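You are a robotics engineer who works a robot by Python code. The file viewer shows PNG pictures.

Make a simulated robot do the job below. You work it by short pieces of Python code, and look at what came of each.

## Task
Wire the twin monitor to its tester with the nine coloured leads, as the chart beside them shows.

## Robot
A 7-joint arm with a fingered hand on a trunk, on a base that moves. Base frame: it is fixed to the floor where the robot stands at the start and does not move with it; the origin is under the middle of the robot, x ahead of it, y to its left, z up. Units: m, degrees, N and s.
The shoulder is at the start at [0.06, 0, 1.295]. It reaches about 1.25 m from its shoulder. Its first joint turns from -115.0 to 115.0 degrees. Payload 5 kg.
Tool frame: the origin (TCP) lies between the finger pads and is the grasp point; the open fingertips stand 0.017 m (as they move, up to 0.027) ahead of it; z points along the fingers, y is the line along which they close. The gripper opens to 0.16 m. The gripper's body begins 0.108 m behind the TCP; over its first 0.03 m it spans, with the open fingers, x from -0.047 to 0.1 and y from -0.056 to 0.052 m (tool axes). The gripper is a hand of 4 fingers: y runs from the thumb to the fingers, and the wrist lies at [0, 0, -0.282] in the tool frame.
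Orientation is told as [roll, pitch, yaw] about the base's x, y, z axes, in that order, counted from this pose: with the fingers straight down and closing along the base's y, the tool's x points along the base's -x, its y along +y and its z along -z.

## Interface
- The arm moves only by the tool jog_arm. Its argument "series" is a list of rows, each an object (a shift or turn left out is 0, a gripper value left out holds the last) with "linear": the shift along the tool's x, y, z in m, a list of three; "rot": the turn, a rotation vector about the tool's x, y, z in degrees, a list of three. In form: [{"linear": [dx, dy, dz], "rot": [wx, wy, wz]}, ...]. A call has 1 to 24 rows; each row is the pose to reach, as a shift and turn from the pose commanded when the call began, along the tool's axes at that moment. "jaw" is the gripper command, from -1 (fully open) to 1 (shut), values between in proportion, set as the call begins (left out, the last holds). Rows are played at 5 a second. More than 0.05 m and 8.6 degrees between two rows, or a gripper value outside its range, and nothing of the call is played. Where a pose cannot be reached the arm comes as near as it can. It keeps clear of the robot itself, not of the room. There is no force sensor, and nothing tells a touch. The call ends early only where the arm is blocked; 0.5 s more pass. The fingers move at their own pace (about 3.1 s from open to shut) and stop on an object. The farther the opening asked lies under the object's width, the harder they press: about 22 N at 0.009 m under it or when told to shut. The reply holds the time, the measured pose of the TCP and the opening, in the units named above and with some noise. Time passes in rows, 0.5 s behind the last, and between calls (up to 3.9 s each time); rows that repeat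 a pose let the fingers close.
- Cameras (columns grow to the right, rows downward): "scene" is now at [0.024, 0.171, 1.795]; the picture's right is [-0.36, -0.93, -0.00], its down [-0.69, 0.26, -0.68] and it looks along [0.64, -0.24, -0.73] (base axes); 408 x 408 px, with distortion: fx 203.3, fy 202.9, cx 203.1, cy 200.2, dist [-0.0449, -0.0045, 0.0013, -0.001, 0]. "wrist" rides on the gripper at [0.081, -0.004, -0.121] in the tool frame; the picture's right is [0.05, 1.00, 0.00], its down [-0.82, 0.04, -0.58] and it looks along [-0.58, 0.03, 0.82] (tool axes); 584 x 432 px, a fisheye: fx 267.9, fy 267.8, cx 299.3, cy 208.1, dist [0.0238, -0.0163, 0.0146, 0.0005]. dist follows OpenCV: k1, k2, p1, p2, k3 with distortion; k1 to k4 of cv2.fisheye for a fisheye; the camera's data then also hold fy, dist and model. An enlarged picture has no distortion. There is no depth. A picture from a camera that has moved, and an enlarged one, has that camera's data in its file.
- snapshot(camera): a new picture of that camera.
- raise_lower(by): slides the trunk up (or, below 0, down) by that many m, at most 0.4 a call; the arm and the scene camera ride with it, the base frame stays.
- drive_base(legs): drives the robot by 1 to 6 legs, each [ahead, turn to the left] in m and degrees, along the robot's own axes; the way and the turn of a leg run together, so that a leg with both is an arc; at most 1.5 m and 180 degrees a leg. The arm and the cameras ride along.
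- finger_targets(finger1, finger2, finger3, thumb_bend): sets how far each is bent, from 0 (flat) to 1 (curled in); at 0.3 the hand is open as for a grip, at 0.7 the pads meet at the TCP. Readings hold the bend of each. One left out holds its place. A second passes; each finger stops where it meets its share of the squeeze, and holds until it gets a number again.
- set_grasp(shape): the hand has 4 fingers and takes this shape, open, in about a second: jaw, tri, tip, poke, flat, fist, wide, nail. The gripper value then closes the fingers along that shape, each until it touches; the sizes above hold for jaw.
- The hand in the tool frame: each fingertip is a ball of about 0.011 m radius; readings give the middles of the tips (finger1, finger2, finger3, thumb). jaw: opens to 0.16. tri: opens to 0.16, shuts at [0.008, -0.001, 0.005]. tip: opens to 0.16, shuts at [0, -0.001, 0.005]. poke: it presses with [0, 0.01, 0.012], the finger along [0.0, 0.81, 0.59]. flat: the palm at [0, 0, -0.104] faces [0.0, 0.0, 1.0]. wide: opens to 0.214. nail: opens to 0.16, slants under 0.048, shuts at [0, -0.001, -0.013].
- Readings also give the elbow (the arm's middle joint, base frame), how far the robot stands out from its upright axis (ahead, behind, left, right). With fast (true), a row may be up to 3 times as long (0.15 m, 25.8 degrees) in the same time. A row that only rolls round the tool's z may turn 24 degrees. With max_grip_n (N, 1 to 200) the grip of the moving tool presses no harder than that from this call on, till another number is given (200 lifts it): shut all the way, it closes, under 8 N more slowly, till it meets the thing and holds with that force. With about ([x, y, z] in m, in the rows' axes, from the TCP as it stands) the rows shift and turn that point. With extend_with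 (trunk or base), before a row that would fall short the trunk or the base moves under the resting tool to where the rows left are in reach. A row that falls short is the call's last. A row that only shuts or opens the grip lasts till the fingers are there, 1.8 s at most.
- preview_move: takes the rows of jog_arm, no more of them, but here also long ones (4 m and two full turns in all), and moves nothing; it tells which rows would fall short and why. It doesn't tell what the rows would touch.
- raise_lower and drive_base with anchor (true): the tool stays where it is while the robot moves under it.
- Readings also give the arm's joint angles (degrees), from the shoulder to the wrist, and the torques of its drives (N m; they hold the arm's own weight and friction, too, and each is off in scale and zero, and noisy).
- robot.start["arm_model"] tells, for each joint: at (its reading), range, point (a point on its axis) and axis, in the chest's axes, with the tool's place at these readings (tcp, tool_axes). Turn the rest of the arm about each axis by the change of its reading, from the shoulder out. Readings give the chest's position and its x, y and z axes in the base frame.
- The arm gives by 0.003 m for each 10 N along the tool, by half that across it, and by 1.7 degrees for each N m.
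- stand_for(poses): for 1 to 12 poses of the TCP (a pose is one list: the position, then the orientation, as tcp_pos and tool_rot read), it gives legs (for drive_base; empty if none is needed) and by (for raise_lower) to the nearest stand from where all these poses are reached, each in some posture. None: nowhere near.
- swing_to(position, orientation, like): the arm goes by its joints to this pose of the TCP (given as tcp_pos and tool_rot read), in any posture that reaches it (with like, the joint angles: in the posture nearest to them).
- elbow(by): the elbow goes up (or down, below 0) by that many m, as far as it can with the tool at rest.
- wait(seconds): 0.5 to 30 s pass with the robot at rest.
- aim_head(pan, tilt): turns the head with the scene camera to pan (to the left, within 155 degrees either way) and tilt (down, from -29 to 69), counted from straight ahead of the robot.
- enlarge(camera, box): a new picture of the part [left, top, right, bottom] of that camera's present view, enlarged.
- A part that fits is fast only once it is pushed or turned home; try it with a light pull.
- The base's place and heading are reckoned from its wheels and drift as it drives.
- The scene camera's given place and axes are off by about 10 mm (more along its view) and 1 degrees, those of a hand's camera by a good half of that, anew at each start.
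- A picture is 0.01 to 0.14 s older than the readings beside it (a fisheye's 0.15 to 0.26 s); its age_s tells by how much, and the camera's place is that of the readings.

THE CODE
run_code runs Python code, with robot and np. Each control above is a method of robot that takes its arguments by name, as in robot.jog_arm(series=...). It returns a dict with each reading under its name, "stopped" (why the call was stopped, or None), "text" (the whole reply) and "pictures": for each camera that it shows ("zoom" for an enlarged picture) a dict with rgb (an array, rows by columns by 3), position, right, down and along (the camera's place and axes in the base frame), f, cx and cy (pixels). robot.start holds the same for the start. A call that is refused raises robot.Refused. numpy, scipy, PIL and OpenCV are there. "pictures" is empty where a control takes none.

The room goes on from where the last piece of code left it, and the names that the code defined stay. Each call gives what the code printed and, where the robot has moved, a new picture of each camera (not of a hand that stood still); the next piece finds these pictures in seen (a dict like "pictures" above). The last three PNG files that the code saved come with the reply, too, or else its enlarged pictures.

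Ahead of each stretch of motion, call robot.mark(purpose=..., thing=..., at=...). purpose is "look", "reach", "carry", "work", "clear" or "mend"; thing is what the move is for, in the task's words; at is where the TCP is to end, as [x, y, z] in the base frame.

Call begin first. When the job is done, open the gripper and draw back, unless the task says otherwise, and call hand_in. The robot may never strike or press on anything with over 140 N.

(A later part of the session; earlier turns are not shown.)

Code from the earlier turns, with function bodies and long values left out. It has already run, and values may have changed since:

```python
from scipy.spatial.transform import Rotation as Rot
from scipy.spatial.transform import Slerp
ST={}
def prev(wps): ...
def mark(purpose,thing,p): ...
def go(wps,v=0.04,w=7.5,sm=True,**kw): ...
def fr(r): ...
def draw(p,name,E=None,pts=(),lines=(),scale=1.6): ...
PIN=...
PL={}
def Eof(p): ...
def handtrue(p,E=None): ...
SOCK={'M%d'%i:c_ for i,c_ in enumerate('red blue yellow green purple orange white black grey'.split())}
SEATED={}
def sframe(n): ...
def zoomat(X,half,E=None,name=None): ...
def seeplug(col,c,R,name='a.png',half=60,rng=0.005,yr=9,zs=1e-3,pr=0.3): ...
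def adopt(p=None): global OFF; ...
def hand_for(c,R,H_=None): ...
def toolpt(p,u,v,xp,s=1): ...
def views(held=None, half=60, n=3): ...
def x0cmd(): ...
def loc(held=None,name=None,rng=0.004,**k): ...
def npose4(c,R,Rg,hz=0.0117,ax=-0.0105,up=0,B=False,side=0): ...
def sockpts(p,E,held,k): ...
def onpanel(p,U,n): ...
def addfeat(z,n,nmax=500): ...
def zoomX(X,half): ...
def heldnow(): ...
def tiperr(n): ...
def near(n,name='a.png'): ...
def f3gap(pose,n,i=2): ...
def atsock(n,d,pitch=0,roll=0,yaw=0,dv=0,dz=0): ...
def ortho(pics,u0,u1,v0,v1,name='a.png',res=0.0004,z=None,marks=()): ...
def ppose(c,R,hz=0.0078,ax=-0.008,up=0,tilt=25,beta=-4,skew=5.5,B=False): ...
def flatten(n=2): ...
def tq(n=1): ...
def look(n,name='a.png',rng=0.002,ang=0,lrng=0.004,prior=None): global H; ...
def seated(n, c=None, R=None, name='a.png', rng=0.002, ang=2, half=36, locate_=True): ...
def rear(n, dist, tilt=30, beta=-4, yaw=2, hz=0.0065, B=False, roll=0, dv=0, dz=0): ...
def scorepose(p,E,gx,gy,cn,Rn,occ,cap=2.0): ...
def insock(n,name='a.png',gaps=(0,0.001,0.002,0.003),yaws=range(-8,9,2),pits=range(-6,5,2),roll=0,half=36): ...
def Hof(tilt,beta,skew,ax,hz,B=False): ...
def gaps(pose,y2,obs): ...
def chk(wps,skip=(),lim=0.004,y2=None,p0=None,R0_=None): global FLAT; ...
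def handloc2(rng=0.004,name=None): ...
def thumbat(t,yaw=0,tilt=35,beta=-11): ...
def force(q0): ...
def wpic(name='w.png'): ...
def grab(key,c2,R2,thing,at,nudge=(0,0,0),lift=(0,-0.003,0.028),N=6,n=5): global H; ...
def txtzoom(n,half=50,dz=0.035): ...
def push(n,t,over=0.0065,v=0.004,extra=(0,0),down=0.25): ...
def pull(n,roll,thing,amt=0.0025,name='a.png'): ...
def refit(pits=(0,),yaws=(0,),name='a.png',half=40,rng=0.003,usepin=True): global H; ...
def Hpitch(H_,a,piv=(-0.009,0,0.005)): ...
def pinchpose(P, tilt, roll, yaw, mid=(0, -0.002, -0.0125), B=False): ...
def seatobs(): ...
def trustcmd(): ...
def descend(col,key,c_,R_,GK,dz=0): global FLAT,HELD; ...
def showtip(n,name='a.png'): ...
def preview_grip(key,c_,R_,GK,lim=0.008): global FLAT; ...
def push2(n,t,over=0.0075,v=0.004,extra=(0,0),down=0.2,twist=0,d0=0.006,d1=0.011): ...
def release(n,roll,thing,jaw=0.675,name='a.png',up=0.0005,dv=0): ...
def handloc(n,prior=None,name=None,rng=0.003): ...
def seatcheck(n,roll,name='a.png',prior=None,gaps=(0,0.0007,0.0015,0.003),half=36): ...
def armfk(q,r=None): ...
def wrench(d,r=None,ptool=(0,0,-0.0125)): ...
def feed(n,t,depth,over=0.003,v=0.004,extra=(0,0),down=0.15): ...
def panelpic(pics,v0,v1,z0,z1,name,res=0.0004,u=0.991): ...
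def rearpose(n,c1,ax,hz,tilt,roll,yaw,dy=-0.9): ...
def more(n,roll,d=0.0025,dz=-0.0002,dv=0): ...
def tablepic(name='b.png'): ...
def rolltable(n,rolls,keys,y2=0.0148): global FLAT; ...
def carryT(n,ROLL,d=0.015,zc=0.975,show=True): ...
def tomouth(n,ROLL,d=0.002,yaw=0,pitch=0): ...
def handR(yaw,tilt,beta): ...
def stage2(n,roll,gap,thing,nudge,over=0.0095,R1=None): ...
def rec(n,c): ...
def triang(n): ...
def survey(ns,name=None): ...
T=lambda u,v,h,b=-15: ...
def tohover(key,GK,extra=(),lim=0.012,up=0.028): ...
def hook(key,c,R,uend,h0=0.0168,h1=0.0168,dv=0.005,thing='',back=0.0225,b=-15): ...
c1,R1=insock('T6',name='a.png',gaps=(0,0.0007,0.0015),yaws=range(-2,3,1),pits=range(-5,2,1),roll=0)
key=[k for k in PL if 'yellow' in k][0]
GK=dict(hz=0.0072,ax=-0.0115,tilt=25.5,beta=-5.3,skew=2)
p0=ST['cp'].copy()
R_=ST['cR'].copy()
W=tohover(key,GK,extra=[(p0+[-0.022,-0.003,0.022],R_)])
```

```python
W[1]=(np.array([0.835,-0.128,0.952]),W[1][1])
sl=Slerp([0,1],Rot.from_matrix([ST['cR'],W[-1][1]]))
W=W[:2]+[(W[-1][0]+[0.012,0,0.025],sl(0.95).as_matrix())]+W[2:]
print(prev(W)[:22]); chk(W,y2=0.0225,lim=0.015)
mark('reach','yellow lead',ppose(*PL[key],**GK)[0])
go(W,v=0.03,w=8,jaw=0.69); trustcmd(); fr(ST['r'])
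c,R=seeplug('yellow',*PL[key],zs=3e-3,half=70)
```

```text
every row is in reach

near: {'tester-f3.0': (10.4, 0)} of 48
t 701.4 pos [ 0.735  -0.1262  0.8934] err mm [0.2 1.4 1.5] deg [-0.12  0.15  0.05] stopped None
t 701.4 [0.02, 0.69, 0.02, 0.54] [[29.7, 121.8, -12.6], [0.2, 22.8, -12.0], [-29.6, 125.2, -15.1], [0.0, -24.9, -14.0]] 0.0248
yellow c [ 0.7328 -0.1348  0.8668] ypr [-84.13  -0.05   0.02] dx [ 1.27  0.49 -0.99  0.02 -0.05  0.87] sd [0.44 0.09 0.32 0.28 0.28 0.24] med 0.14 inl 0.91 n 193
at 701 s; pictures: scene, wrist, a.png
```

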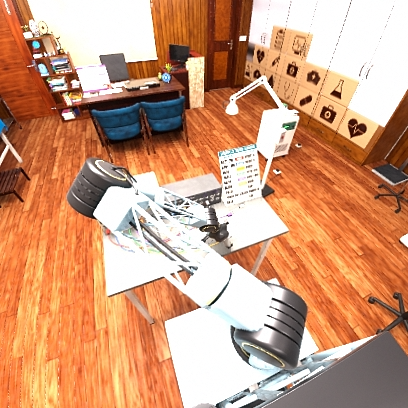

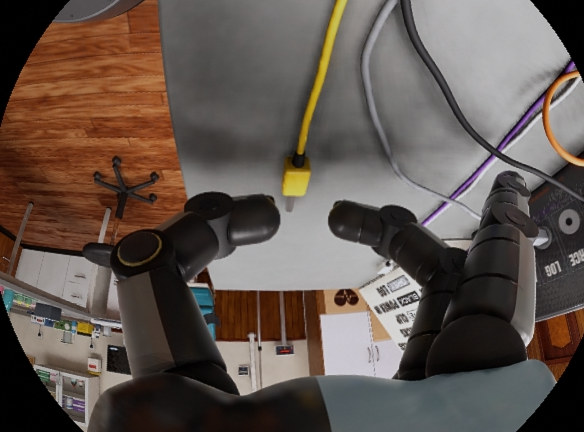

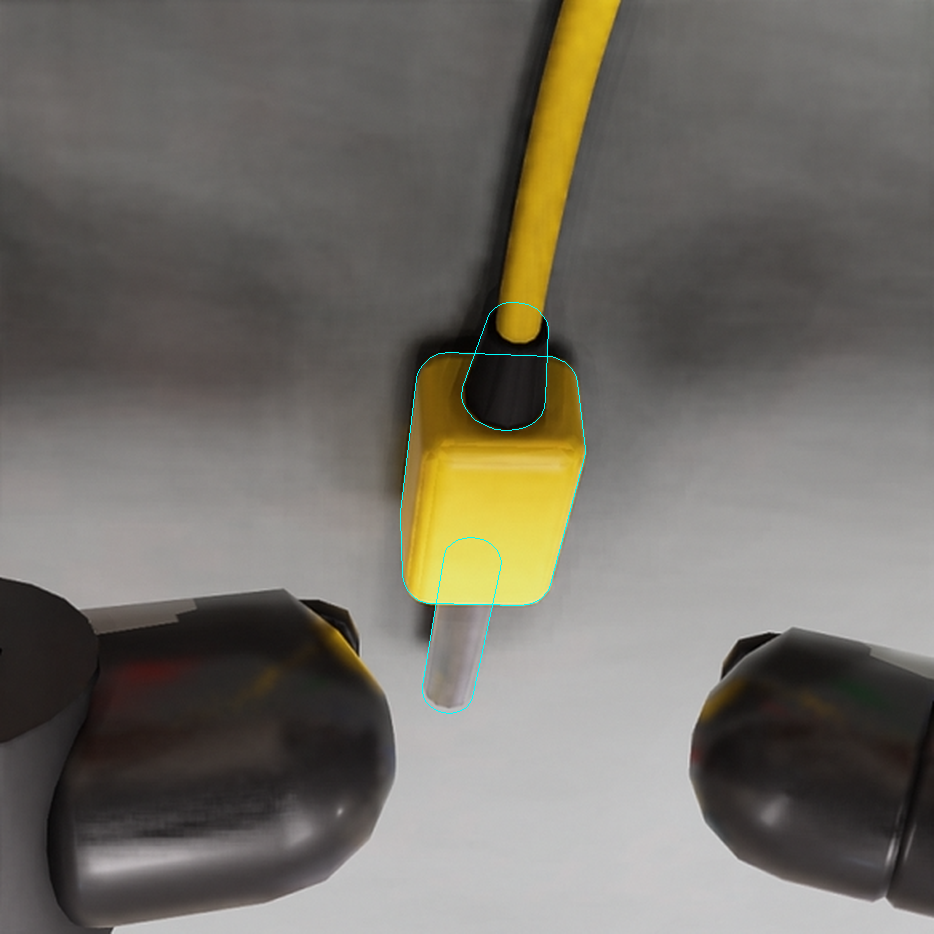

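```python
g=ppose(c,R,**GK); f1=g[0]+g[1]@np.array([0.03,0.125,-0.015]); f3=g[0]+g[1]@np.array([-0.03,0.125,-0.015]); print(f1,f3)
z=zoomat(f1[None],70)
draw(z,'a.png',E=Eof(z),pts=[(np.array([f1,f1+[0,0,0.028],f1-[0,0,0.012]]),'red')])
tablepic('b.png')
```

```text
[ 0.8512 -0.0733  0.8738] [ 0.8586 -0.127   0.8997]
at 701 s; pictures: a.png, b.png
```

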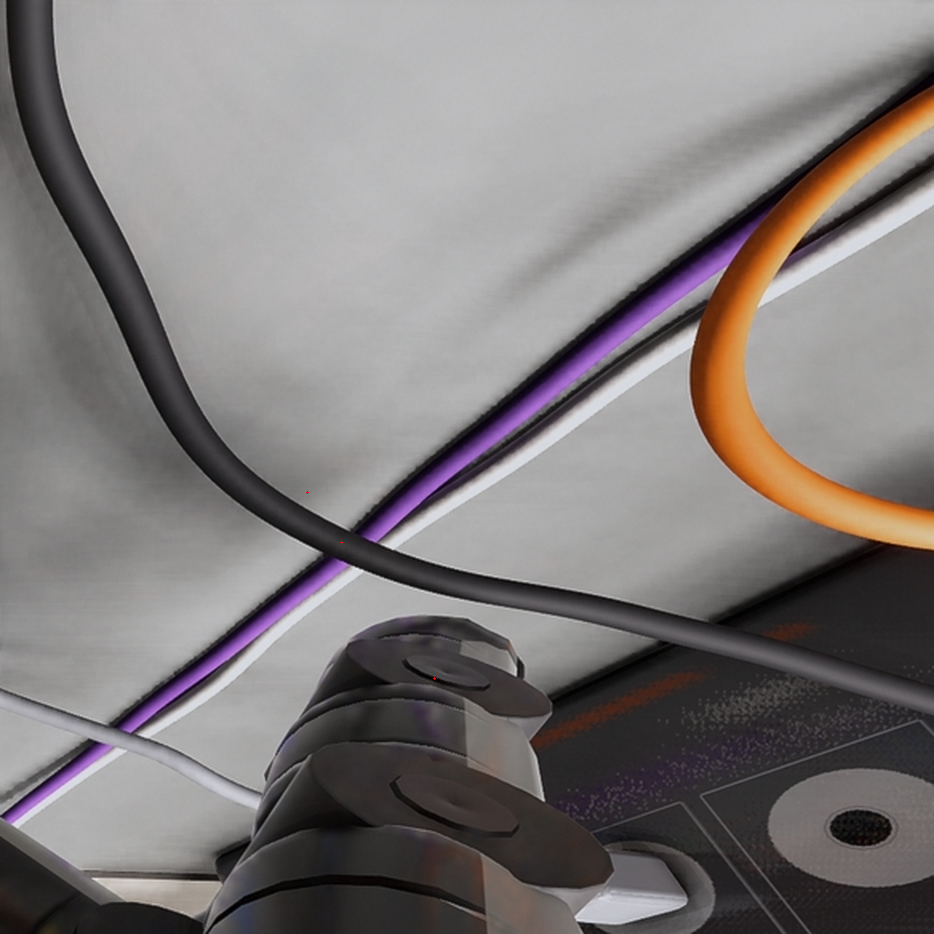

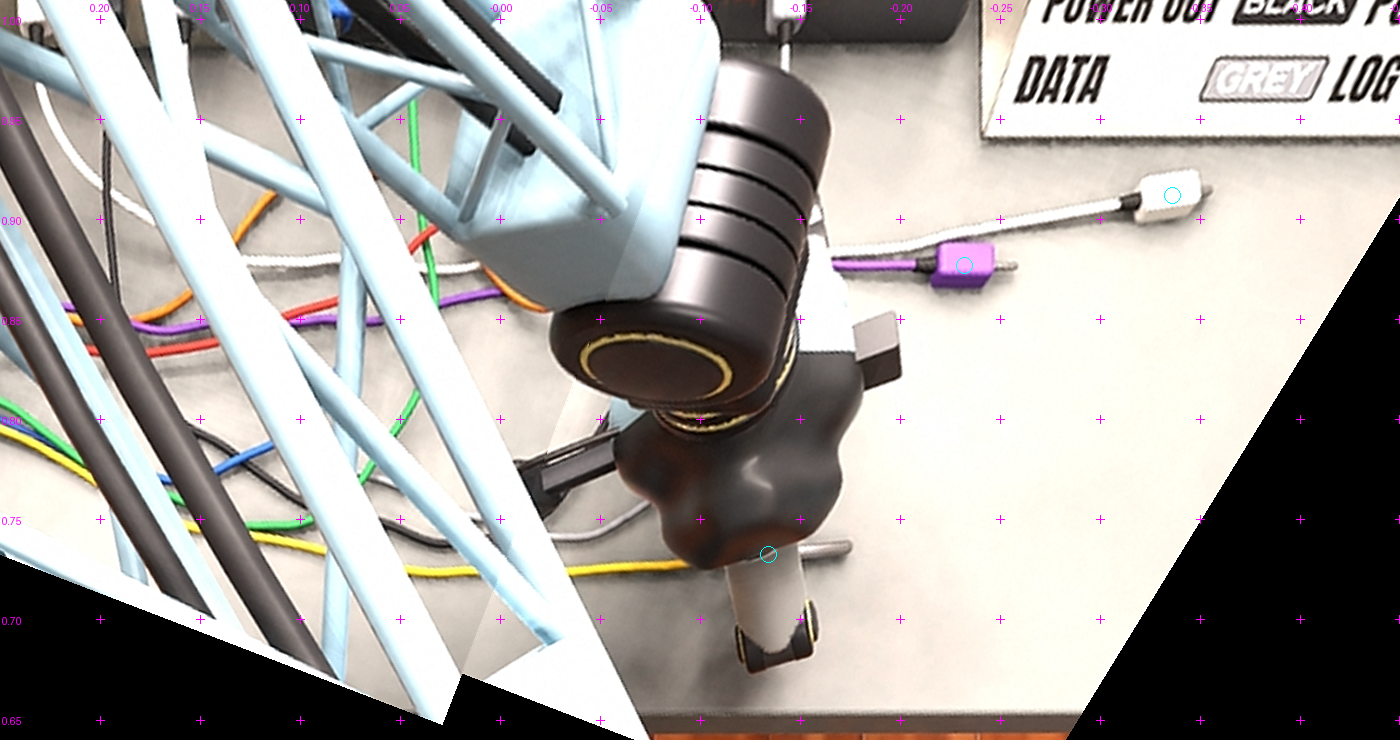

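```python
GK=dict(hz=0.0074,ax=-0.0115,tilt=25.5,beta=-5.3,skew=0.5)
PL[key]=(c,R)
c2,R2,m=descend('yellow',key,c,R,GK); fr(ST['r'])
```

```text
t 702.6 pos [ 0.734  -0.1296  0.864 ] err mm [-0.4 -1.2  1. ] deg [ 0.47 -0.05 -0.32] stopped None
yellow c [ 0.7359 -0.1351  0.868 ] ypr [-84.14   0.23  -0.12] dx [ 0.39  0.01 -0.07 -0.14  0.28 -0.01] sd [0.3  0.05 0.17 0.31 0.29 0.14] med 0.35 inl 0.89 n 308
tips in plug: f2 [-12.4  22.4   9. ] th [-11.1 -25.3   6.7] mid [-11.8  -1.5   7.8] f1 [-43.6 120.8   5.5]
t 702.6 [0.02, 0.69, 0.02, 0.54] [[29.7, 121.8, -12.6], [0.2, 22.8, -12.0], [-29.6, 125.2, -15.1], [0.0, -24.9, -14.0]] 0.0248
at 703 s; pictures: scene, wrist, a.png
```

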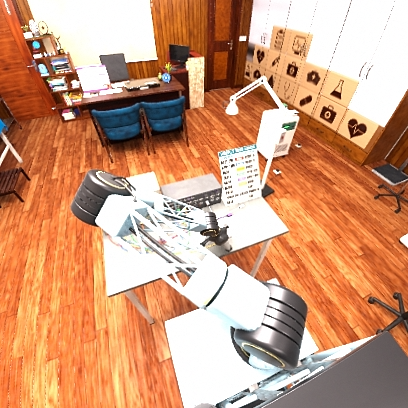

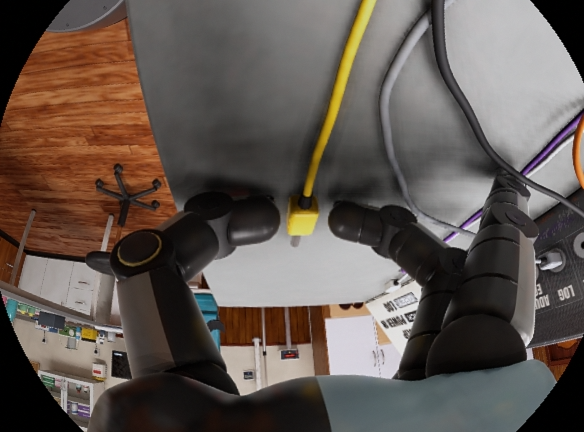

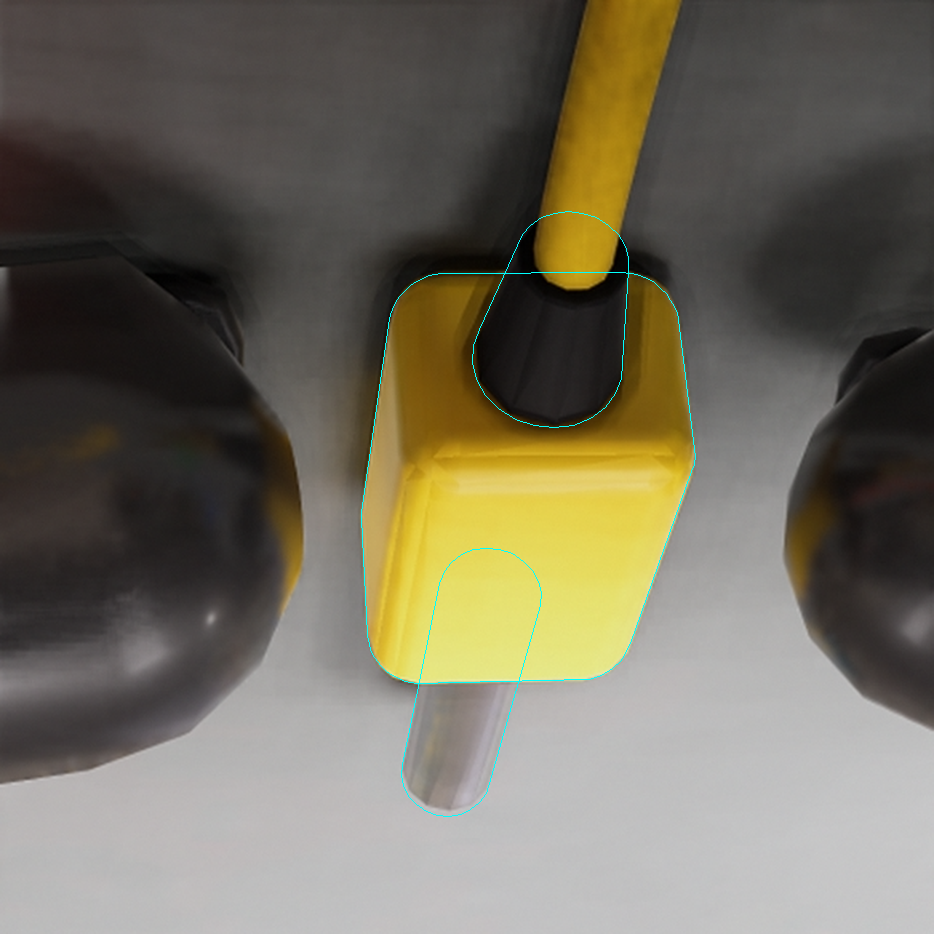

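```python
n='T5'; print(SOCK[n])
at=atsock(n,0.015)[0]
grab(key,c2,R2,'yellow lead',at,nudge=(0.0003,0.0005,-0.0008))
rolltable(n,(-6,-3,0,3,6),('T4','T6','T4rel','T6rel','T3'))
print(seatobs().keys())
```

```text
yellow
t 704.5 pos [ 0.735  -0.1279  0.8635] err mm [0.  0.7 1.3] deg [ 0.65 -0.75 -0.32] stopped None
t 704.5 [0.09, 0.73, 0.21, 0.57] [[29.7, 115.0, -6.3], [-0.8, 15.3, -12.0], [-30.4, 102.0, 0.0], [-0.7, -19.8, -14.1]] 0.0119
t 705.6 pos [ 0.7351 -0.1316  0.8898] err mm [ 0.2  0.1 -0.5] deg [ 0.15 -0.03 -0.23] stopped None
t 705.6 [0.14, 0.72, 0.2, 0.57] [[29.8, 107.9, -1.9], [-0.1, 15.4, -12.3], [-30.2, 103.3, 0.2], [-0.7, -19.8, -14.1]] 0.0111
yellow c [ 0.736  -0.1378  0.8938] ypr [-84.42  -0.34   1.05] dx [ 0.69 -0.02 -0.41  1.22 -0.26 -0.36] sd [0.49 0.08 0.27 0.44 0.41 0.14] med 0.46 inl 0.80 n 230
tips in plug [[-12.3, 16.1, 8.4], [-10.8, -19.1, 7.9]] H [-7.46 -1.79 -0.84] tilt 24.9 change mm [ 0.58 -0.52 -0.77] deg [ 1.22 -0.26 -0.36]
-6 T4 f2.0  -4.6 | T6 th.0  -1.8 | T3 f2.1  13.8 | table f1.0  32.4 f3 [0.9855 0.0344 0.9304] gap -4.8 f1 [0.932 0.032 0.904]
-3 T4 f2.0  -3.2 | T6 th.0  -3.3 | T3 f2.1  15.6 | table f1.0  38.9 f3 [0.9855 0.0333 0.937 ] gap -4.8 f1 [0.932 0.032 0.911]
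0 T4 f2.0  -1.9 | T6 th.0  -4.9 | T3 f2.1  17.6 | table f1.0  45.5 f3 [0.9855 0.0318 0.9436] gap -4.8 f1 [0.932 0.032 0.917]
3 T4 f2.0  -0.5 | T6 th.0  -6.4 | T3 f2.1  19.6 | table th.0  47.7 f3 [0.9855 0.0301 0.95  ] gap -4.8 f1 [0.932 0.031 0.924]
6 T4 f2.0   0.9 | T6 th.0  -7.9 | T3 f2.1  21.7 | table th.0  46.8 f3 [0.9855 0.0279 0.9564] gap -4.8 f1 [0.932 0.031 0.93 ]
dict_keys(['M8', 'M8tail', 'M6', 'M6tail', 'M7', 'M7tail', 'M4', 'M4tail', 'M5', 'M5tail', 'M1', 'M1tail', 'M3', 'M3tail', 'M2', 'M2tail', 'M0', 'M0tail', 'T0', 'T0tail', 'T1', 'T1tail', 'T2', 'T2tail', 'T3', 'T3tail', 'T4', 'T4tail', 'T6', 'T6tail', 'purpleRpin', 'purpleRrel', 'whiteRpin', 'whiteRrel'])
at 706 s; pictures: scene, wrist, a.png
```

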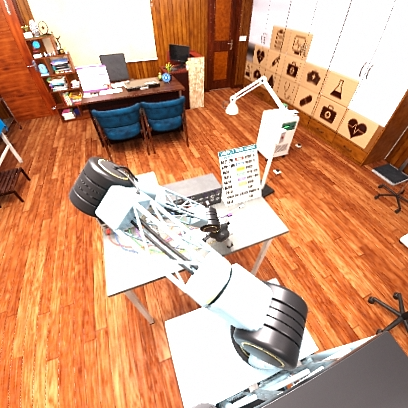

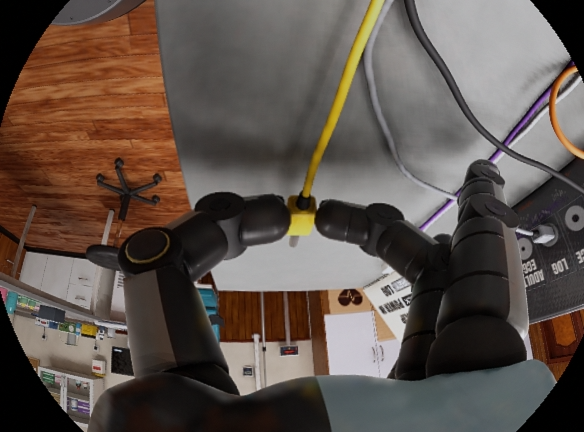

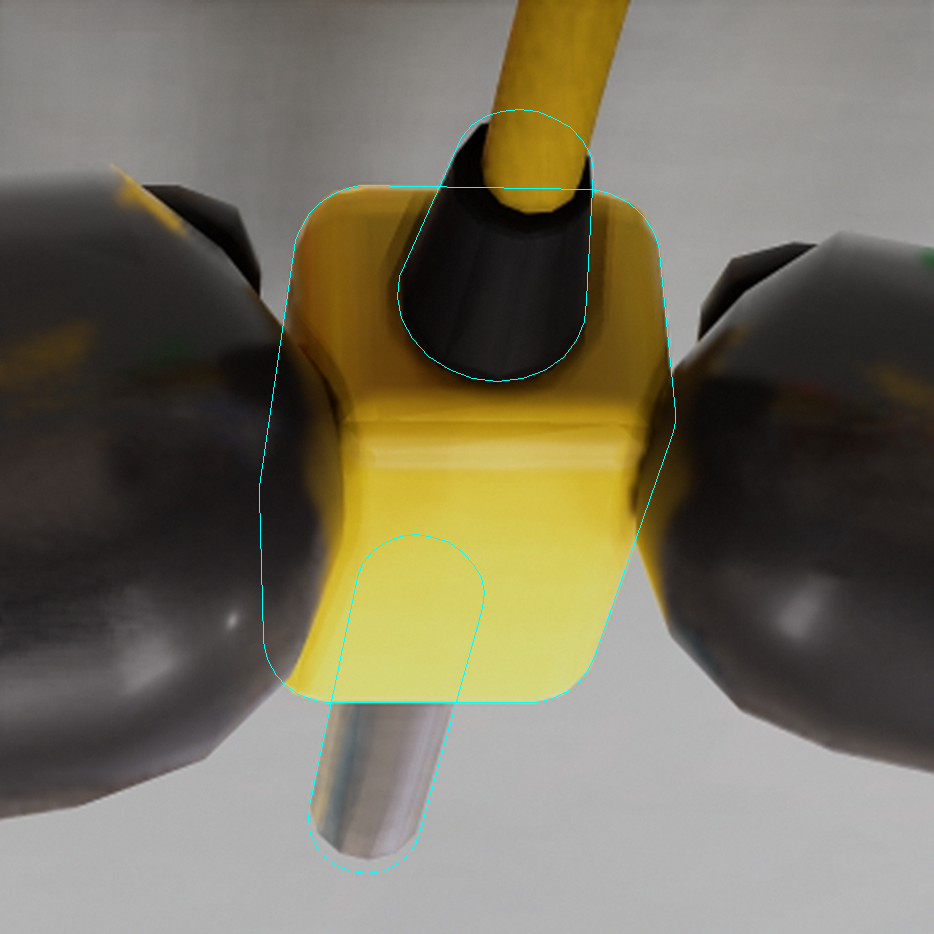

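```python
FLAT=True; so=seatobs(); obs={k:so[k] for k in ('T4','T4tail','T6','T6tail','T3','T3tail','T2tail','T1tail')}
for dep in (0.017,0.019,0.021):
  for roll in (-6,-3,0):
    hp=hand_for(*atsock(n,-dep,roll=roll)); print(dep,roll,gaps(hp,0.0148,obs))
FLAT=None
W=carryT(n,-3,d=0.015,zc=0.975)
for w in W: print(w[0].round(4))
```

```text
0.017 -6 T4 f2.0   4.2 | T4tail f2.0  -1.8 | T6 th.0   4.6 | T6tail th.0   4.3 | T3 f2.1  19.1 | T3tail f2.1  18.2 | T2tail f1.0  14.4 | T1tail f3.0  13.5
0.017 -3 T4 f2.0   4.9 | T4tail f2.0  -0.1 | T6 th.0   3.7 | T6tail th.0   2.6 | T3 f2.1  20.6 | T3tail f2.1  20.5 | T2tail f1.0  15.0 | T1tail f1.0  16.0
0.017 0 T4 f2.0   5.7 | T4tail f2.0   1.7 | T6 th.0   2.7 | T6tail th.0   0.8 | T3 f2.1  22.3 | T3tail f2.1  22.7 | T2tail f1.0  16.2 | T1tail f1.0  16.6
0.019 -6 T4 f2.0   2.5 | T4tail f2.0  -1.8 | T6 th.0   3.3 | T6tail th.0   4.2 | T3 f2.1  18.0 | T3tail f2.1  18.3 | T2tail f1.0  12.5 | T1tail f3.0  14.4
0.019 -3 T4 f2.0   3.3 | T4tail f2.0  -0.0 | T6 th.0   2.2 | T6tail th.0   2.5 | T3 f2.1  19.6 | T3tail f2.1  20.5 | T2tail f1.0  13.2 | T1tail f1.0  14.4
0.019 0 T4 f2.0   4.2 | T4tail f2.0   1.7 | T6 th.0   1.1 | T6tail th.0   0.7 | T3 f2.1  21.3 | T3tail f2.1  22.7 | T2tail f1.0  14.6 | T1tail f1.0  15.0
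0.021 -6 T4 f2.0   0.9 | T4tail f2.0  -1.8 | T6 th.0   2.0 | T6tail th.0   4.1 | T3 f2.1  17.0 | T3tail f2.1  18.3 | T2tail f1.0  10.7 | T1tail f1.0  14.0
0.021 -3 T4 f2.0   1.8 | T4tail f2.0  -0.0 | T6 th.0   0.8 | T6tail th.0   2.3 | T3 f2.1  18.7 | T3tail f2.1  20.6 | T2tail f1.0  11.5 | T1tail f1.0  12.9
0.021 0 T4 f2.0   2.8 | T4tail f2.0   1.7 | T6 th.0  -0.4 | T6tail th.0   0.6 | T3 f2.1  20.4 | T3tail f2.1  22.7 | T2tail f1.0  13.1 | T1tail f1.0  13.6
[ 0.9262 -0.0915  0.9087]
every row is in reach

near: {} of 50
[ 0.7319 -0.1276  0.9302]
[ 0.787  -0.1095  0.975 ]
[ 0.872  -0.0935  0.95  ]
[ 0.9112 -0.0915  0.9137]
[ 0.9262 -0.0915  0.9087]
[ 0.9262 -0.0915  0.9087]
[ 0.9262 -0.0915  0.9087]
at 706 s; pictures: scene, wrist
```

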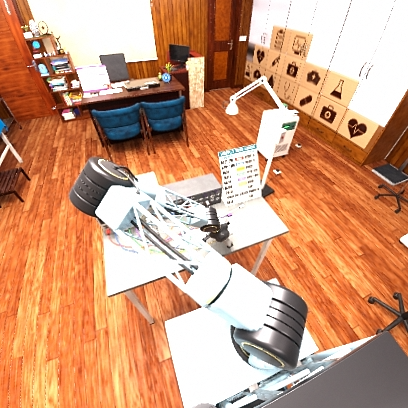

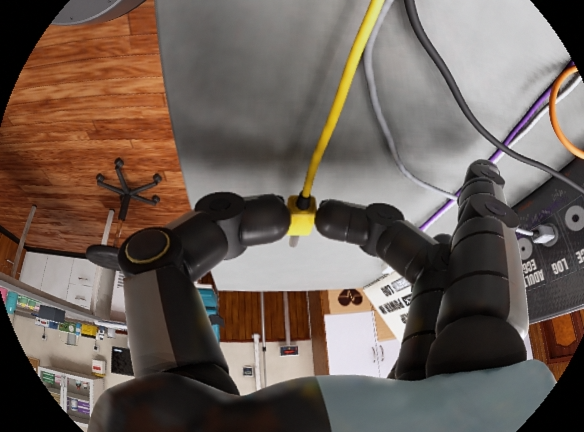

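```python
ROLL=-2; adopt()
tgt=hand_for(*atsock(n,0.015,roll=ROLL)); p0=ST['cp']; sl=Slerp([0,1],Rot.from_matrix([ST['cR'],tgt[1]]))
pre=(tgt[0]+[-0.012,0,0.028],tgt[1])
W=[(p0+[-0.002,0.003,0.012],ST['cR'],0.012),(p0+[0.003,0.008,0.045],sl(0.12).as_matrix()),(np.array([0.79,-0.108,0.965]),sl(0.55).as_matrix()),(np.array([0.872,-0.094,0.952]),sl(0.95).as_matrix()),pre,pre]
print(prev(W)[:22]); chk(W,y2=0.0159,lim=0.012)
mark('carry','yellow lead, to the tester FORCE socket',tgt[0])
go(W,v=0.03,w=8,jaw=1,max_grip_n=200); fr(ST['r'])
flatten(3)
look(n,name=None,rng=0.001,lrng=0.005); refit(); tiperr(n)
```

```text
every row is in reach

near: {} of 45
t 709.6 pos [ 0.9133 -0.0923  0.9371] err mm [-0.9 -0.8  0.4] deg [-0.09  0.06  0.  ] stopped None
t 709.6 [0.28, 0.73, 0.28, 0.58] [[30.2, 94.1, 4.6], [-0.2, 15.6, -12.4], [-29.8, 93.2, 5.5], [-0.5, -19.1, -14.5]] 0.0099
t 711.4 [0.0, 0.73, 0.01, 0.58] [[29.7, 127.6, -17.2], [-0.2, 15.6, -12.4], [-30.1, 126.2, -16.7], [-0.5, -19.1, -14.5]] 0.1339
locate dpos [-2.5  -0.31  0.82] drot [ 0.04 -0.03  0.06] med 0.16 inl 0.99 n 730 ['T5', 'T8', 'txt']
true-cmd [-3.4  -1.09  1.48]
yellow c [ 0.9166 -0.0942  0.9428] ypr [ 0.06 -0.6  -3.23] dx [-0.9  -0.1   0.4  -1.18 -0.53 -0.17] sd [0.53 0.09 0.3  0.43 0.42 0.14] med 0.45 inl 0.79 n 228
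tips in plug [[-11.5, 16.2, 8.3], [-10.4, -18.5, 7.2]] H [-7.11 -1.87 -1.8 ] tilt 24.4 change mm [-0.72 -0.17  0.72] deg [-1.18 -0.53 -0.17]
finger gap 55.9
tip rel. hole mm [-31.13  -1.27  30.67] ypr [-0.13 -0.6  -3.23]
yellow c [ 0.9165 -0.0942  0.9428] ypr [ 0.06 -0.41 -3.08] dx [-0.06 -0.04 -0.01  0.15  0.19  0.01] sd [0.61 0.11 0.35 0.49 0.49 0.16] med 0.38 inl 0.80 n 201
tilt 24.6
tips in plug: f2 [-11.5  16.3   8.2] th [-10.3 -18.4   7.3] mid [-10.9  -1.1   7.7] f1 [-46.4 127.    9.5]
tip rel. hole mm [-31.18  -1.31  30.52] ypr [-0.13 -0.41 -3.08]
at 711 s; pictures: scene, wrist, a.png
```

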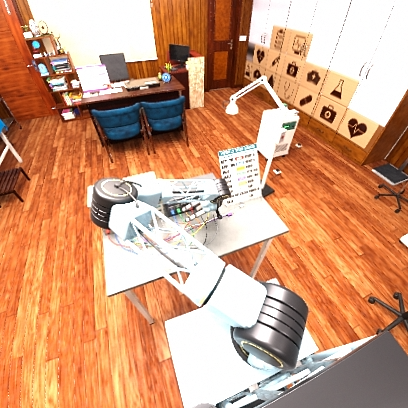

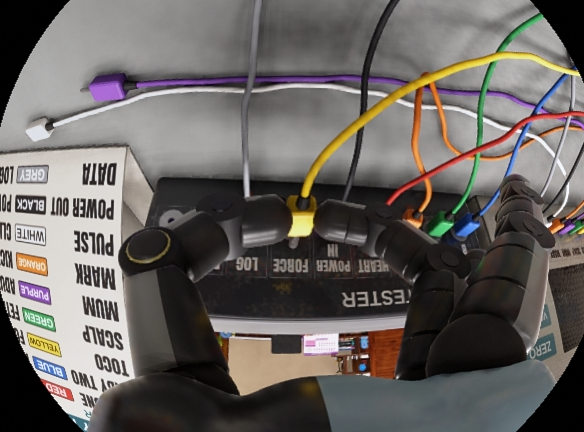

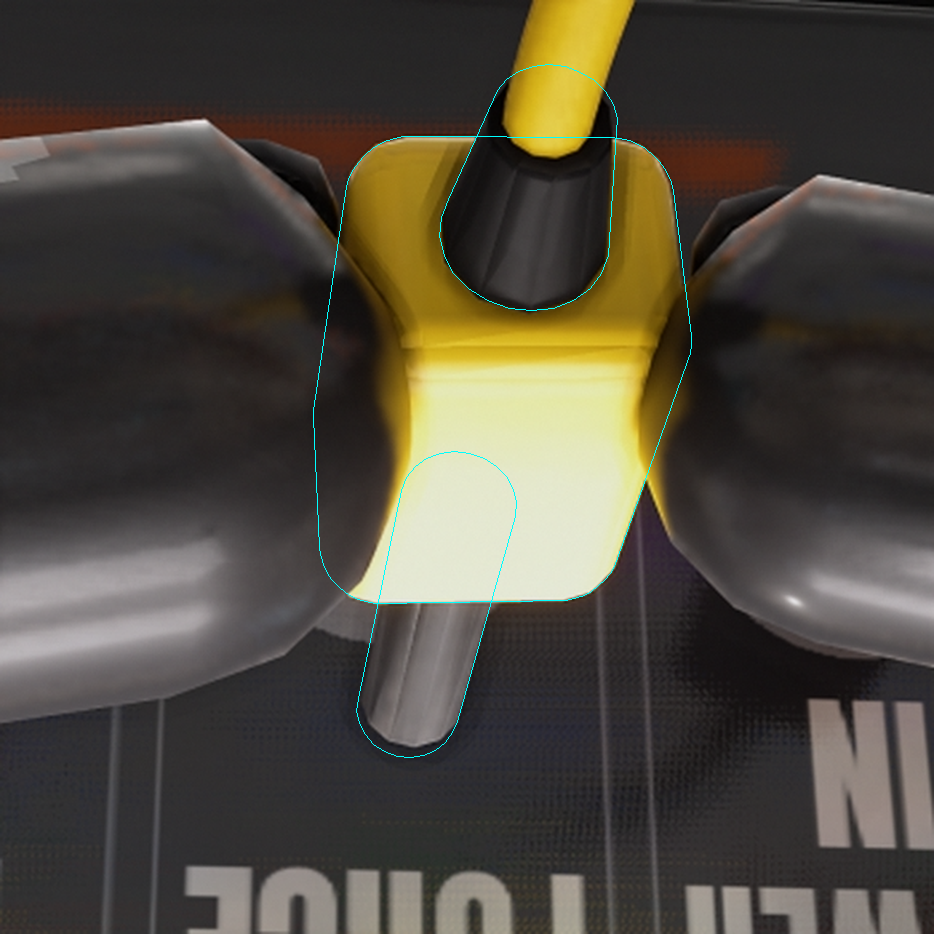

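```python
ROLL=-3
try: addfeat(txtzoom(n,50,0.04),n)
except Exception as e: print('feat',e)
adopt(); tgt=hand_for(*atsock(n,0.0025,roll=ROLL,yaw=0.3))
W=[(tgt[0]+[-0.016,0,0.008],tgt[1],0.022),(tgt[0]+[-0.008,0,0.0003],tgt[1],0.014),(tgt[0],tgt[1],0.009),tgt,tgt]
chk(W,y2=0.0155,lim=0.008)
go(W,sm=False); fr(ST['r'])
look(n,name=None,rng=0); refit(pits=(0,),half=40,rng=0.001); t=tiperr(n); showtip(n)
```

```text
features 500
near: {'T4tail-f2.0': (3.8, 3), 'T6tail-th.0': (4.2, 3)} of 6
t 712.7 pos [ 0.9404 -0.0923  0.908 ] err mm [ 1.  -0.8 -0. ] deg [ 0.07  0.1  -0.1 ] stopped None
t 712.7 [0.0, 0.73, 0.01, 0.58] [[30.2, 125.1, -16.1], [-0.2, 15.6, -12.4], [-30.1, 126.2, -16.7], [-0.5, -19.1, -14.5]] 0.1331
locate dpos [-2.59  0.55  0.12] drot [-0.05  0.01  0.  ] med 0.24 inl 0.95 n 1592 ['T4', 'T5', 'T6', 'T8', 'txt']
true-cmd [ 0.84 -0.2  -0.85]
yellow c [ 0.9465 -0.0933  0.9114] ypr [ 0.55 -0.11 -3.04] dx [ 0.44  0.09 -0.27 -0.06 -0.22  0.15] sd [0.52 0.09 0.3  0.43 0.42 0.14] med 0.39 inl 0.75 n 228
tips in plug [[-11.9, 16.2, 8.5], [-10.8, -18.5, 7.6]] H [-7.34 -1.87 -1.38] tilt 24.4 change mm [ 0.44  0.09 -0.27] deg [-0.06 -0.22  0.15]
finger gap 26.9
tip rel. hole mm [-1.21 -0.09 -1.06] ypr [ 0.37 -0.11 -3.04]
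yellow c [ 0.9466 -0.0933  0.9114] ypr [ 0.55 -0.12 -2.99] dx [ 0.12 -0.   -0.57  0.05 -0.01 -0.  ] sd [0.57 0.1  0.33 0.5  0.47 0.16] med 0.37 inl 0.75 n 203
tilt 24.3
tips in plug: f2 [-12.   16.2   8.6] th [-10.9 -18.5   7.7] mid [-11.5  -1.1   8.1] f1 [-46.5 124.6   8.7]
tip rel. hole mm [-1.1  -0.09 -1.12] ypr [ 0.36 -0.12 -2.99]
at 713 s; pictures: scene, wrist, a.png
```

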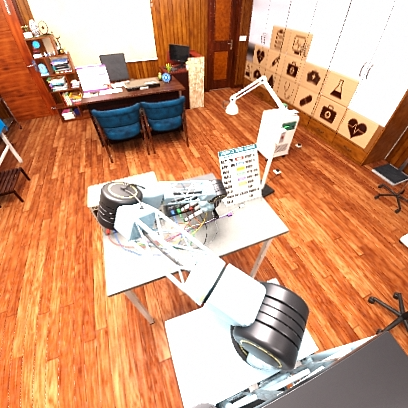

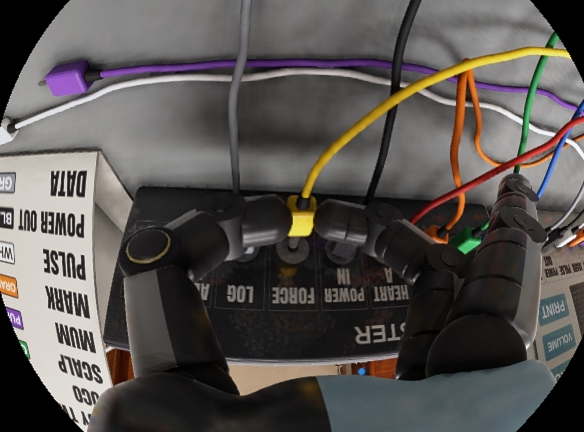

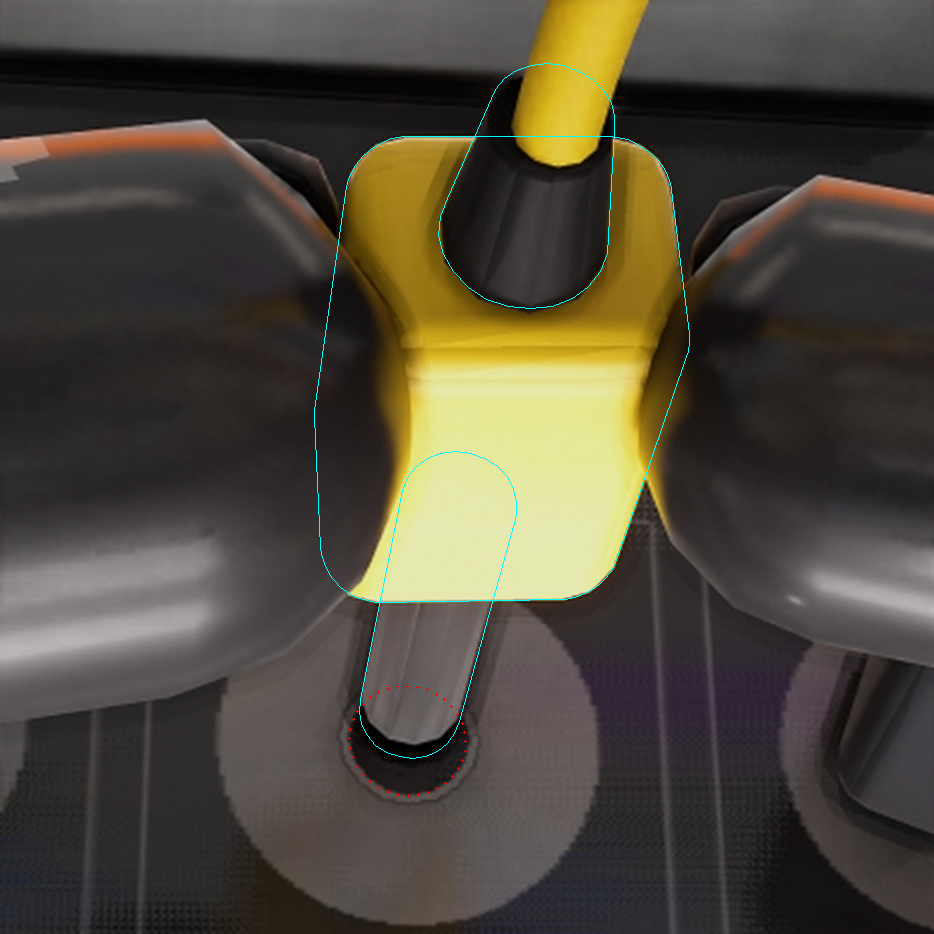

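```python
mark('work','yellow lead, into the tester FORCE socket',ST['cp']+[0.021,0,0.001])
feed(n,t,0.019,over=0.0015,extra=(0,0.0001))
fr(ST['r'])
c1,R1=seatcheck(n,ROLL,prior=ST['h0'],gaps=(0.008,0.0095,0.011,0.0125,0.014,0.017,0.02),half=42)
```

```text
t 714.8 pos [ 0.9559 -0.0913  0.9104] err mm [-5.1 -0.   1.4] deg [-0.03  0.1  -0.51] stopped None
F by hand (u,v,z) [11.4  0.4 -2. ] resid [ 0.9  -0.82  0.85 -0.    0.11 -0.29 -0.09]
t 714.8 [0.0, 0.73, 0.01, 0.58] [[29.4, 126.6, -17.2], [-0.2, 15.6, -12.4], [-30.1, 126.2, -16.7], [-0.5, -19.1, -14.5]] 0.1339
locate dpos [-0.48  0.21  0.23] drot [-0.06 -0.01  0.16] med 0.28 inl 0.92 n 1473 ['T4', 'T5', 'T8', 'txt']
true-cmd [-3.19  0.6   0.67]
hand vs prior [-2.54  0.8   1.29]
yellow c [ 0.9639 -0.0923  0.9135] ypr [-0.27  0.89 -3.99] dx [-1.31  0.27  0.4  -1.   -0.14  0.54] sd [0.61 0.19 0.12 0.54 0.49 0.24] med 0.24 inl 0.98 n 120
T5 front face gap 13.80 lat 0.48 0.74 ypr [-0.5  0.9 -4. ]
tips in plug: f2 [-12.   15.9   9. ] th [-10.6 -18.8   7.5] mid [-11.3  -1.4   8.2] f1 [-47.3 125.3  11.5]
at 715 s; pictures: scene, wrist, a.png
```

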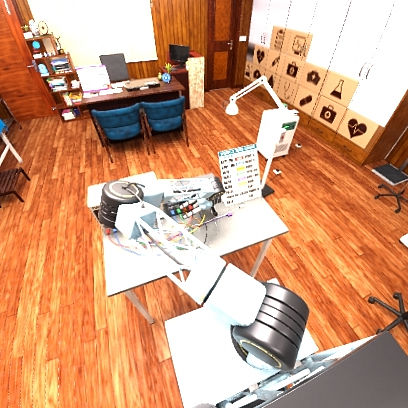

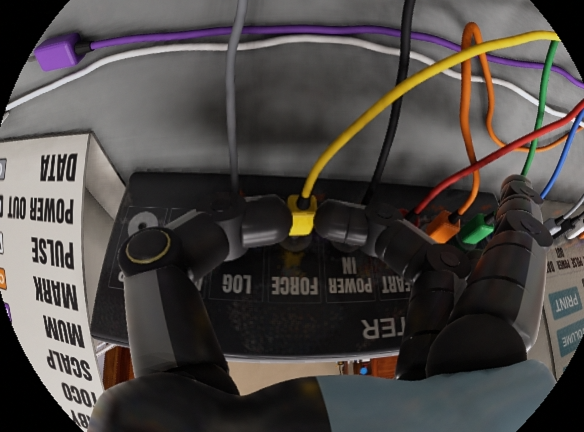

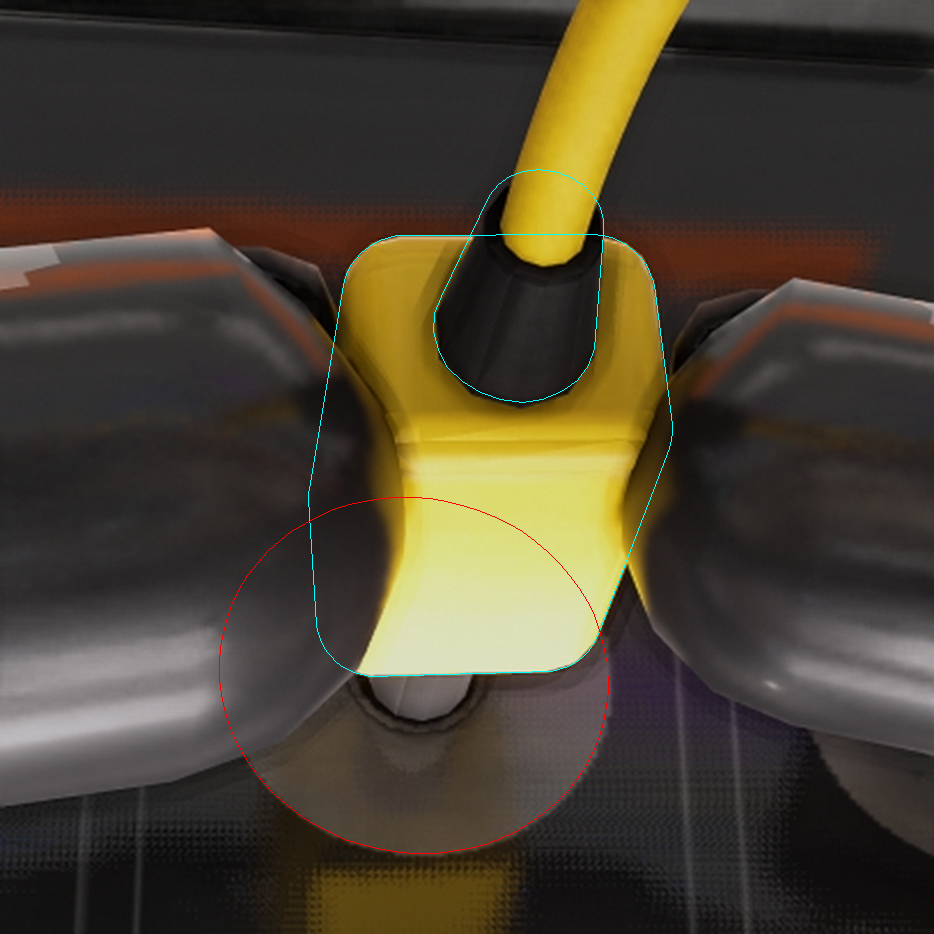

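```python
hp0=handtrue(ST['pic'])[0]; p=ST['cp']+[0.003,-0.0005,-0.0007]
go([(p,ST['cR'],0.004),(p,ST['cR'])],sm=False,tol=0.02); wrench(tq()-ST['q0']); fr(ST['r'])
c1,R1=seatcheck(n,ROLL,prior=hp0+[0.002,0,0],gaps=(0.008,0.0095,0.011,0.0125,0.014),half=42)
FLAT=True; so=seatobs(); obs={k:so[k] for k in ('T4','T4tail','T6','T6tail','T3','T3tail','T2tail','T1tail')}
print(gaps(handtrue(ST['pic']),0.0156,obs)); FLAT=None
```

```text
t 715.3 pos [ 0.9587 -0.0919  0.9112] err mm [-5.4 -0.1  2.8] deg [-0.09 -0.04 -0.55] stopped None
F by hand (u,v,z) [16.7 -1.4 -4.1] resid [ 0.69 -0.61  0.59 -0.11 -0.22 -0.23 -0.01]
t 715.3 [0.01, 0.73, 0.01, 0.58] [[29.4, 125.3, -16.0], [-0.2, 15.6, -12.4], [-30.1, 126.2, -16.7], [-0.3, -18.5, -14.8]] 0.1322
locate dpos [-2.32  0.52 -0.58] drot [-0.04  0.05  0.03] med 0.29 inl 0.92 n 1386 ['T4', 'T5', 'T7', 'T8', 'txt']
true-cmd [-5.16  0.51  1.23]
hand vs prior [-0.97 -0.59 -0.14]
yellow c [ 0.965  -0.0924  0.9134] ypr [-0.1   0.85 -4.52] dx [-1.7   0.29  0.3  -1.53  0.8   0.77] sd [0.64 0.2  0.13 0.53 0.5  0.25] med 0.27 inl 1.00 n 115
T5 front face gap 12.69 lat 0.43 0.59 ypr [-0.3  0.9 -4.5]
tips in plug: f2 [-12.   15.4   9.1] th [-11.2 -18.8   7.6] mid [-11.6  -1.7   8.3] f1 [-46.1 123.8  11.3]
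T4 f2.0   4.5 | T4tail f2.0   1.0 | T6 th.0   2.9 | T6tail th.0   2.6 | T3 f2.1  20.6 | T3tail f2.1  21.2 | T2tail f1.0  14.8 | T1tail f1.0  15.4
at 715 s; pictures: scene, wrist, a.png
```

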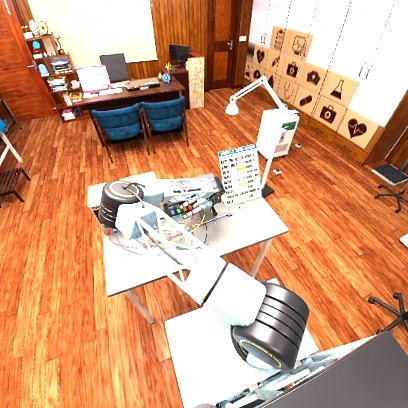

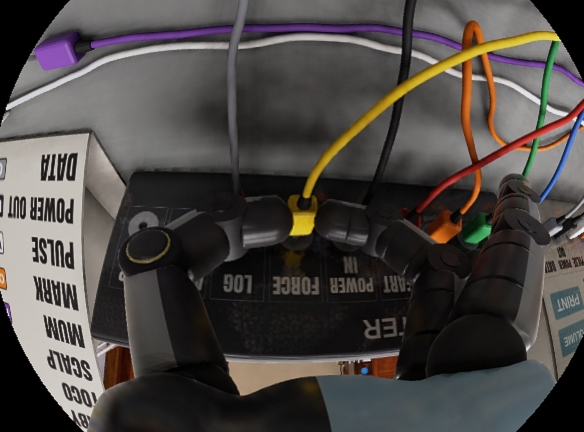

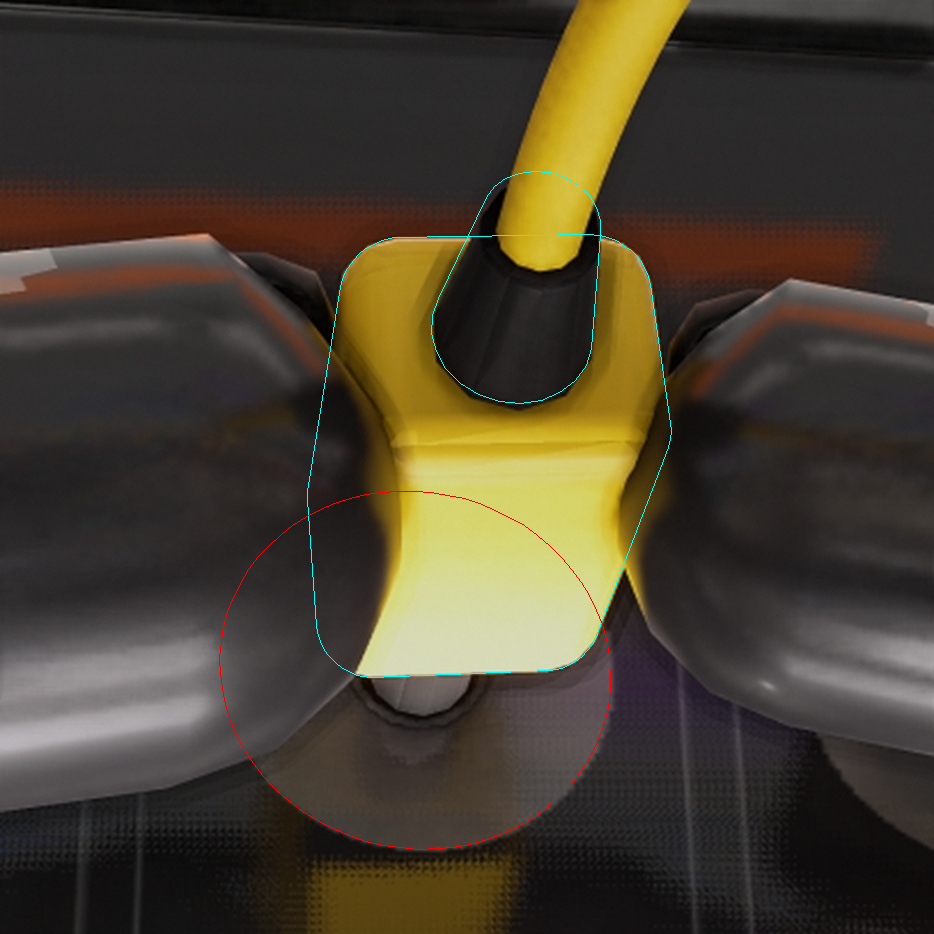

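```python
s,Rs=sframe(n); cH=atsock(n,-0.03)[0]; cc=np.array([c1[0],cH[1],cH[2]])
FLAT=True
for roll in (-2,-0.5,1):
    g=pinchpose(cc+[-0.0285,0,0.0105],43,roll,0,mid=(0,-0.0015,-0.0125)); gh=(g[0]+cH-cc,g[1])
    print(roll,'start',gaps(g,0.0135,obs)); print('   home',gaps(gh,0.0105,obs)); print('   f3gap',f3gap(gh,n))
FLAT=None
```

```text
-2 start T4 f2.0  20.1 | T4tail f2.0   3.6 | T6 th.0  22.3 | T6tail th.0   9.7 | T3 f2.1  32.0 | T3tail f2.1  22.4 | T2tail f3.0  21.4 | T1tail f3.0  20.1
   home T4 f2.0  10.5 | T4tail f2.0   1.4 | T6 th.0  13.1 | T6tail th.0   7.6 | T3 f2.1  25.1 | T3tail f2.1  20.9 | T2tail f1.0  11.1 | T1tail f1.0  12.3
   f3gap 11.9
-0.5 start T4 f2.0  20.3 | T4tail f2.0   4.2 | T6 th.0  22.0 | T6tail th.0   9.1 | T3 f2.1  32.5 | T3tail f2.1  23.0 | T2tail f1.0  21.8 | T1tail f1.0  20.3
   home T4 f2.0  10.8 | T4tail f2.0   2.2 | T6 th.0  12.7 | T6tail th.0   6.8 | T3 f2.1  25.6 | T3tail f2.1  21.9 | T2tail f1.0  10.9 | T1tail f1.0  10.6
   f3gap 11.9
1 start T4 f2.0  20.4 | T4tail f2.0   4.8 | T6 th.0  21.8 | T6tail th.0   8.4 | T3 f2.1  33.0 | T3tail f2.1  23.7 | T2tail f1.0  21.6 | T1tail f1.0  19.4
   home T4 f2.0  11.1 | T4tail f2.0   3.0 | T6 th.0  12.4 | T6tail th.0   5.9 | T3 f2.1  26.2 | T3tail f2.1  22.9 | T2tail f1.0  10.9 | T1tail f1.0   9.4
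   f3gap 11.9
at 715 s; pictures: none, as the robot has not moved
```

```python
hp0,hR0=handtrue(ST['pic'])
g=pinchpose(cc+[-0.0285,0,0.0105],43,0.3,0,mid=(0,-0.0015,-0.0125))
mark('reach','yellow lead, by its strain relief',g[0])
pn=np.array([hp0[0]-0.0003,(ST['cp'][1]+hp0[1])/2,hp0[2]-0.0004])
go([(pn,ST['cR']),(pn,ST['cR'])],sm=False,tol=0.012); wrench(tq()-ST['q0'])
g0=pinchpose(cc+[-0.0125,0,0.0115],25,-1.9,0,mid=(0,-0.0015,-0.0133))
g1=pinchpose(cc+[-0.021,0,0.0145],33,-0.8,0,mid=(0,-0.0015,-0.013))
print(pn,g0[0],g1[0],g[0], Rot.from_matrix(g0[1]@ST['cR'].T).as_rotvec(degrees=True))
W=[(pn+[-0.0003,0,0.001],ST['cR']),(pn+[-0.001,0,0.003],ST['cR']),g1,(g[0]+[0,0,0.003],g[1]),(g[0]+[0,0,0.003],g[1])]
chk(W,y2=0.018,lim=0.005)
go(W,v=0.02,w=6,sm=False,jaw=0.8); fr(ST['r'])
c1,R1=seatcheck(n,-4,prior=g[0]+[0,0,0.003],gaps=(0.0095,0.011,0.0125,0.014),half=42)
```

```text
t 715.9 pos [ 0.9589 -0.0922  0.9113] err mm [ 0.3 -0.6  2.1] deg [-0.23 -0.12 -0.34] stopped None
F by hand (u,v,z) [ 6.  -1.9 -4.1] resid [ 0.75 -0.38  0.37 -0.22 -0.28 -0.8   0.08]
[ 0.9586 -0.0915  0.9092] [ 0.9581 -0.0917  0.912 ] [ 0.9511 -0.0915  0.9162] [ 0.945  -0.0913  0.914 ] [-3.7504 -0.4546 -3.4177]
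near: {'T4-f2.0': (4.4, 0), 'T4tail-f2.0': (0.6, 0), 'T6-th.0': (2.3, 0), 'T6tail-th.0': (1.8, 0)} of 11
t 717.6 pos [ 0.945  -0.0903  0.9175] err mm [-0.   1.   0.6] deg [-0.15  0.08 -0.25] stopped None
t 717.6 [0.01, 0.71, 0.02, 0.57] [[30.0, 124.9, -15.0], [-0.2, 19.1, -12.7], [-30.3, 125.3, -15.2], [-0.3, -21.2, -13.2]] 0.0164
locate dpos [-1.13 -0.02 -0.8 ] drot [ 0.03  0.04 -0.09] med 0.22 inl 0.95 n 1444 ['T5', 'T7', 'T8', 'txt']
true-cmd [ 1.31  0.87 -1.21]
hand vs prior [ 1.31  0.87 -1.21]
yellow c [ 0.9638 -0.0923  0.9119] ypr [-0.59 -1.21 -5.95] dx [-1.34  0.11  0.12 -1.94  0.77  0.29] sd [0.5  0.13 0.08 0.38 0.24 0.2 ] med 0.28 inl 0.98 n 196
T5 front face gap 13.83 lat 0.43 -0.38 ypr [-0.8 -1.2 -6. ]
tips in plug: f2 [-25.8  19.2  15.9] th [-25.9 -21.   12.1] mid [-25.9  -0.9  14. ] f1 [-50.4 126.2   9. ]
at 718 s; pictures: scene, wrist, a.png
```

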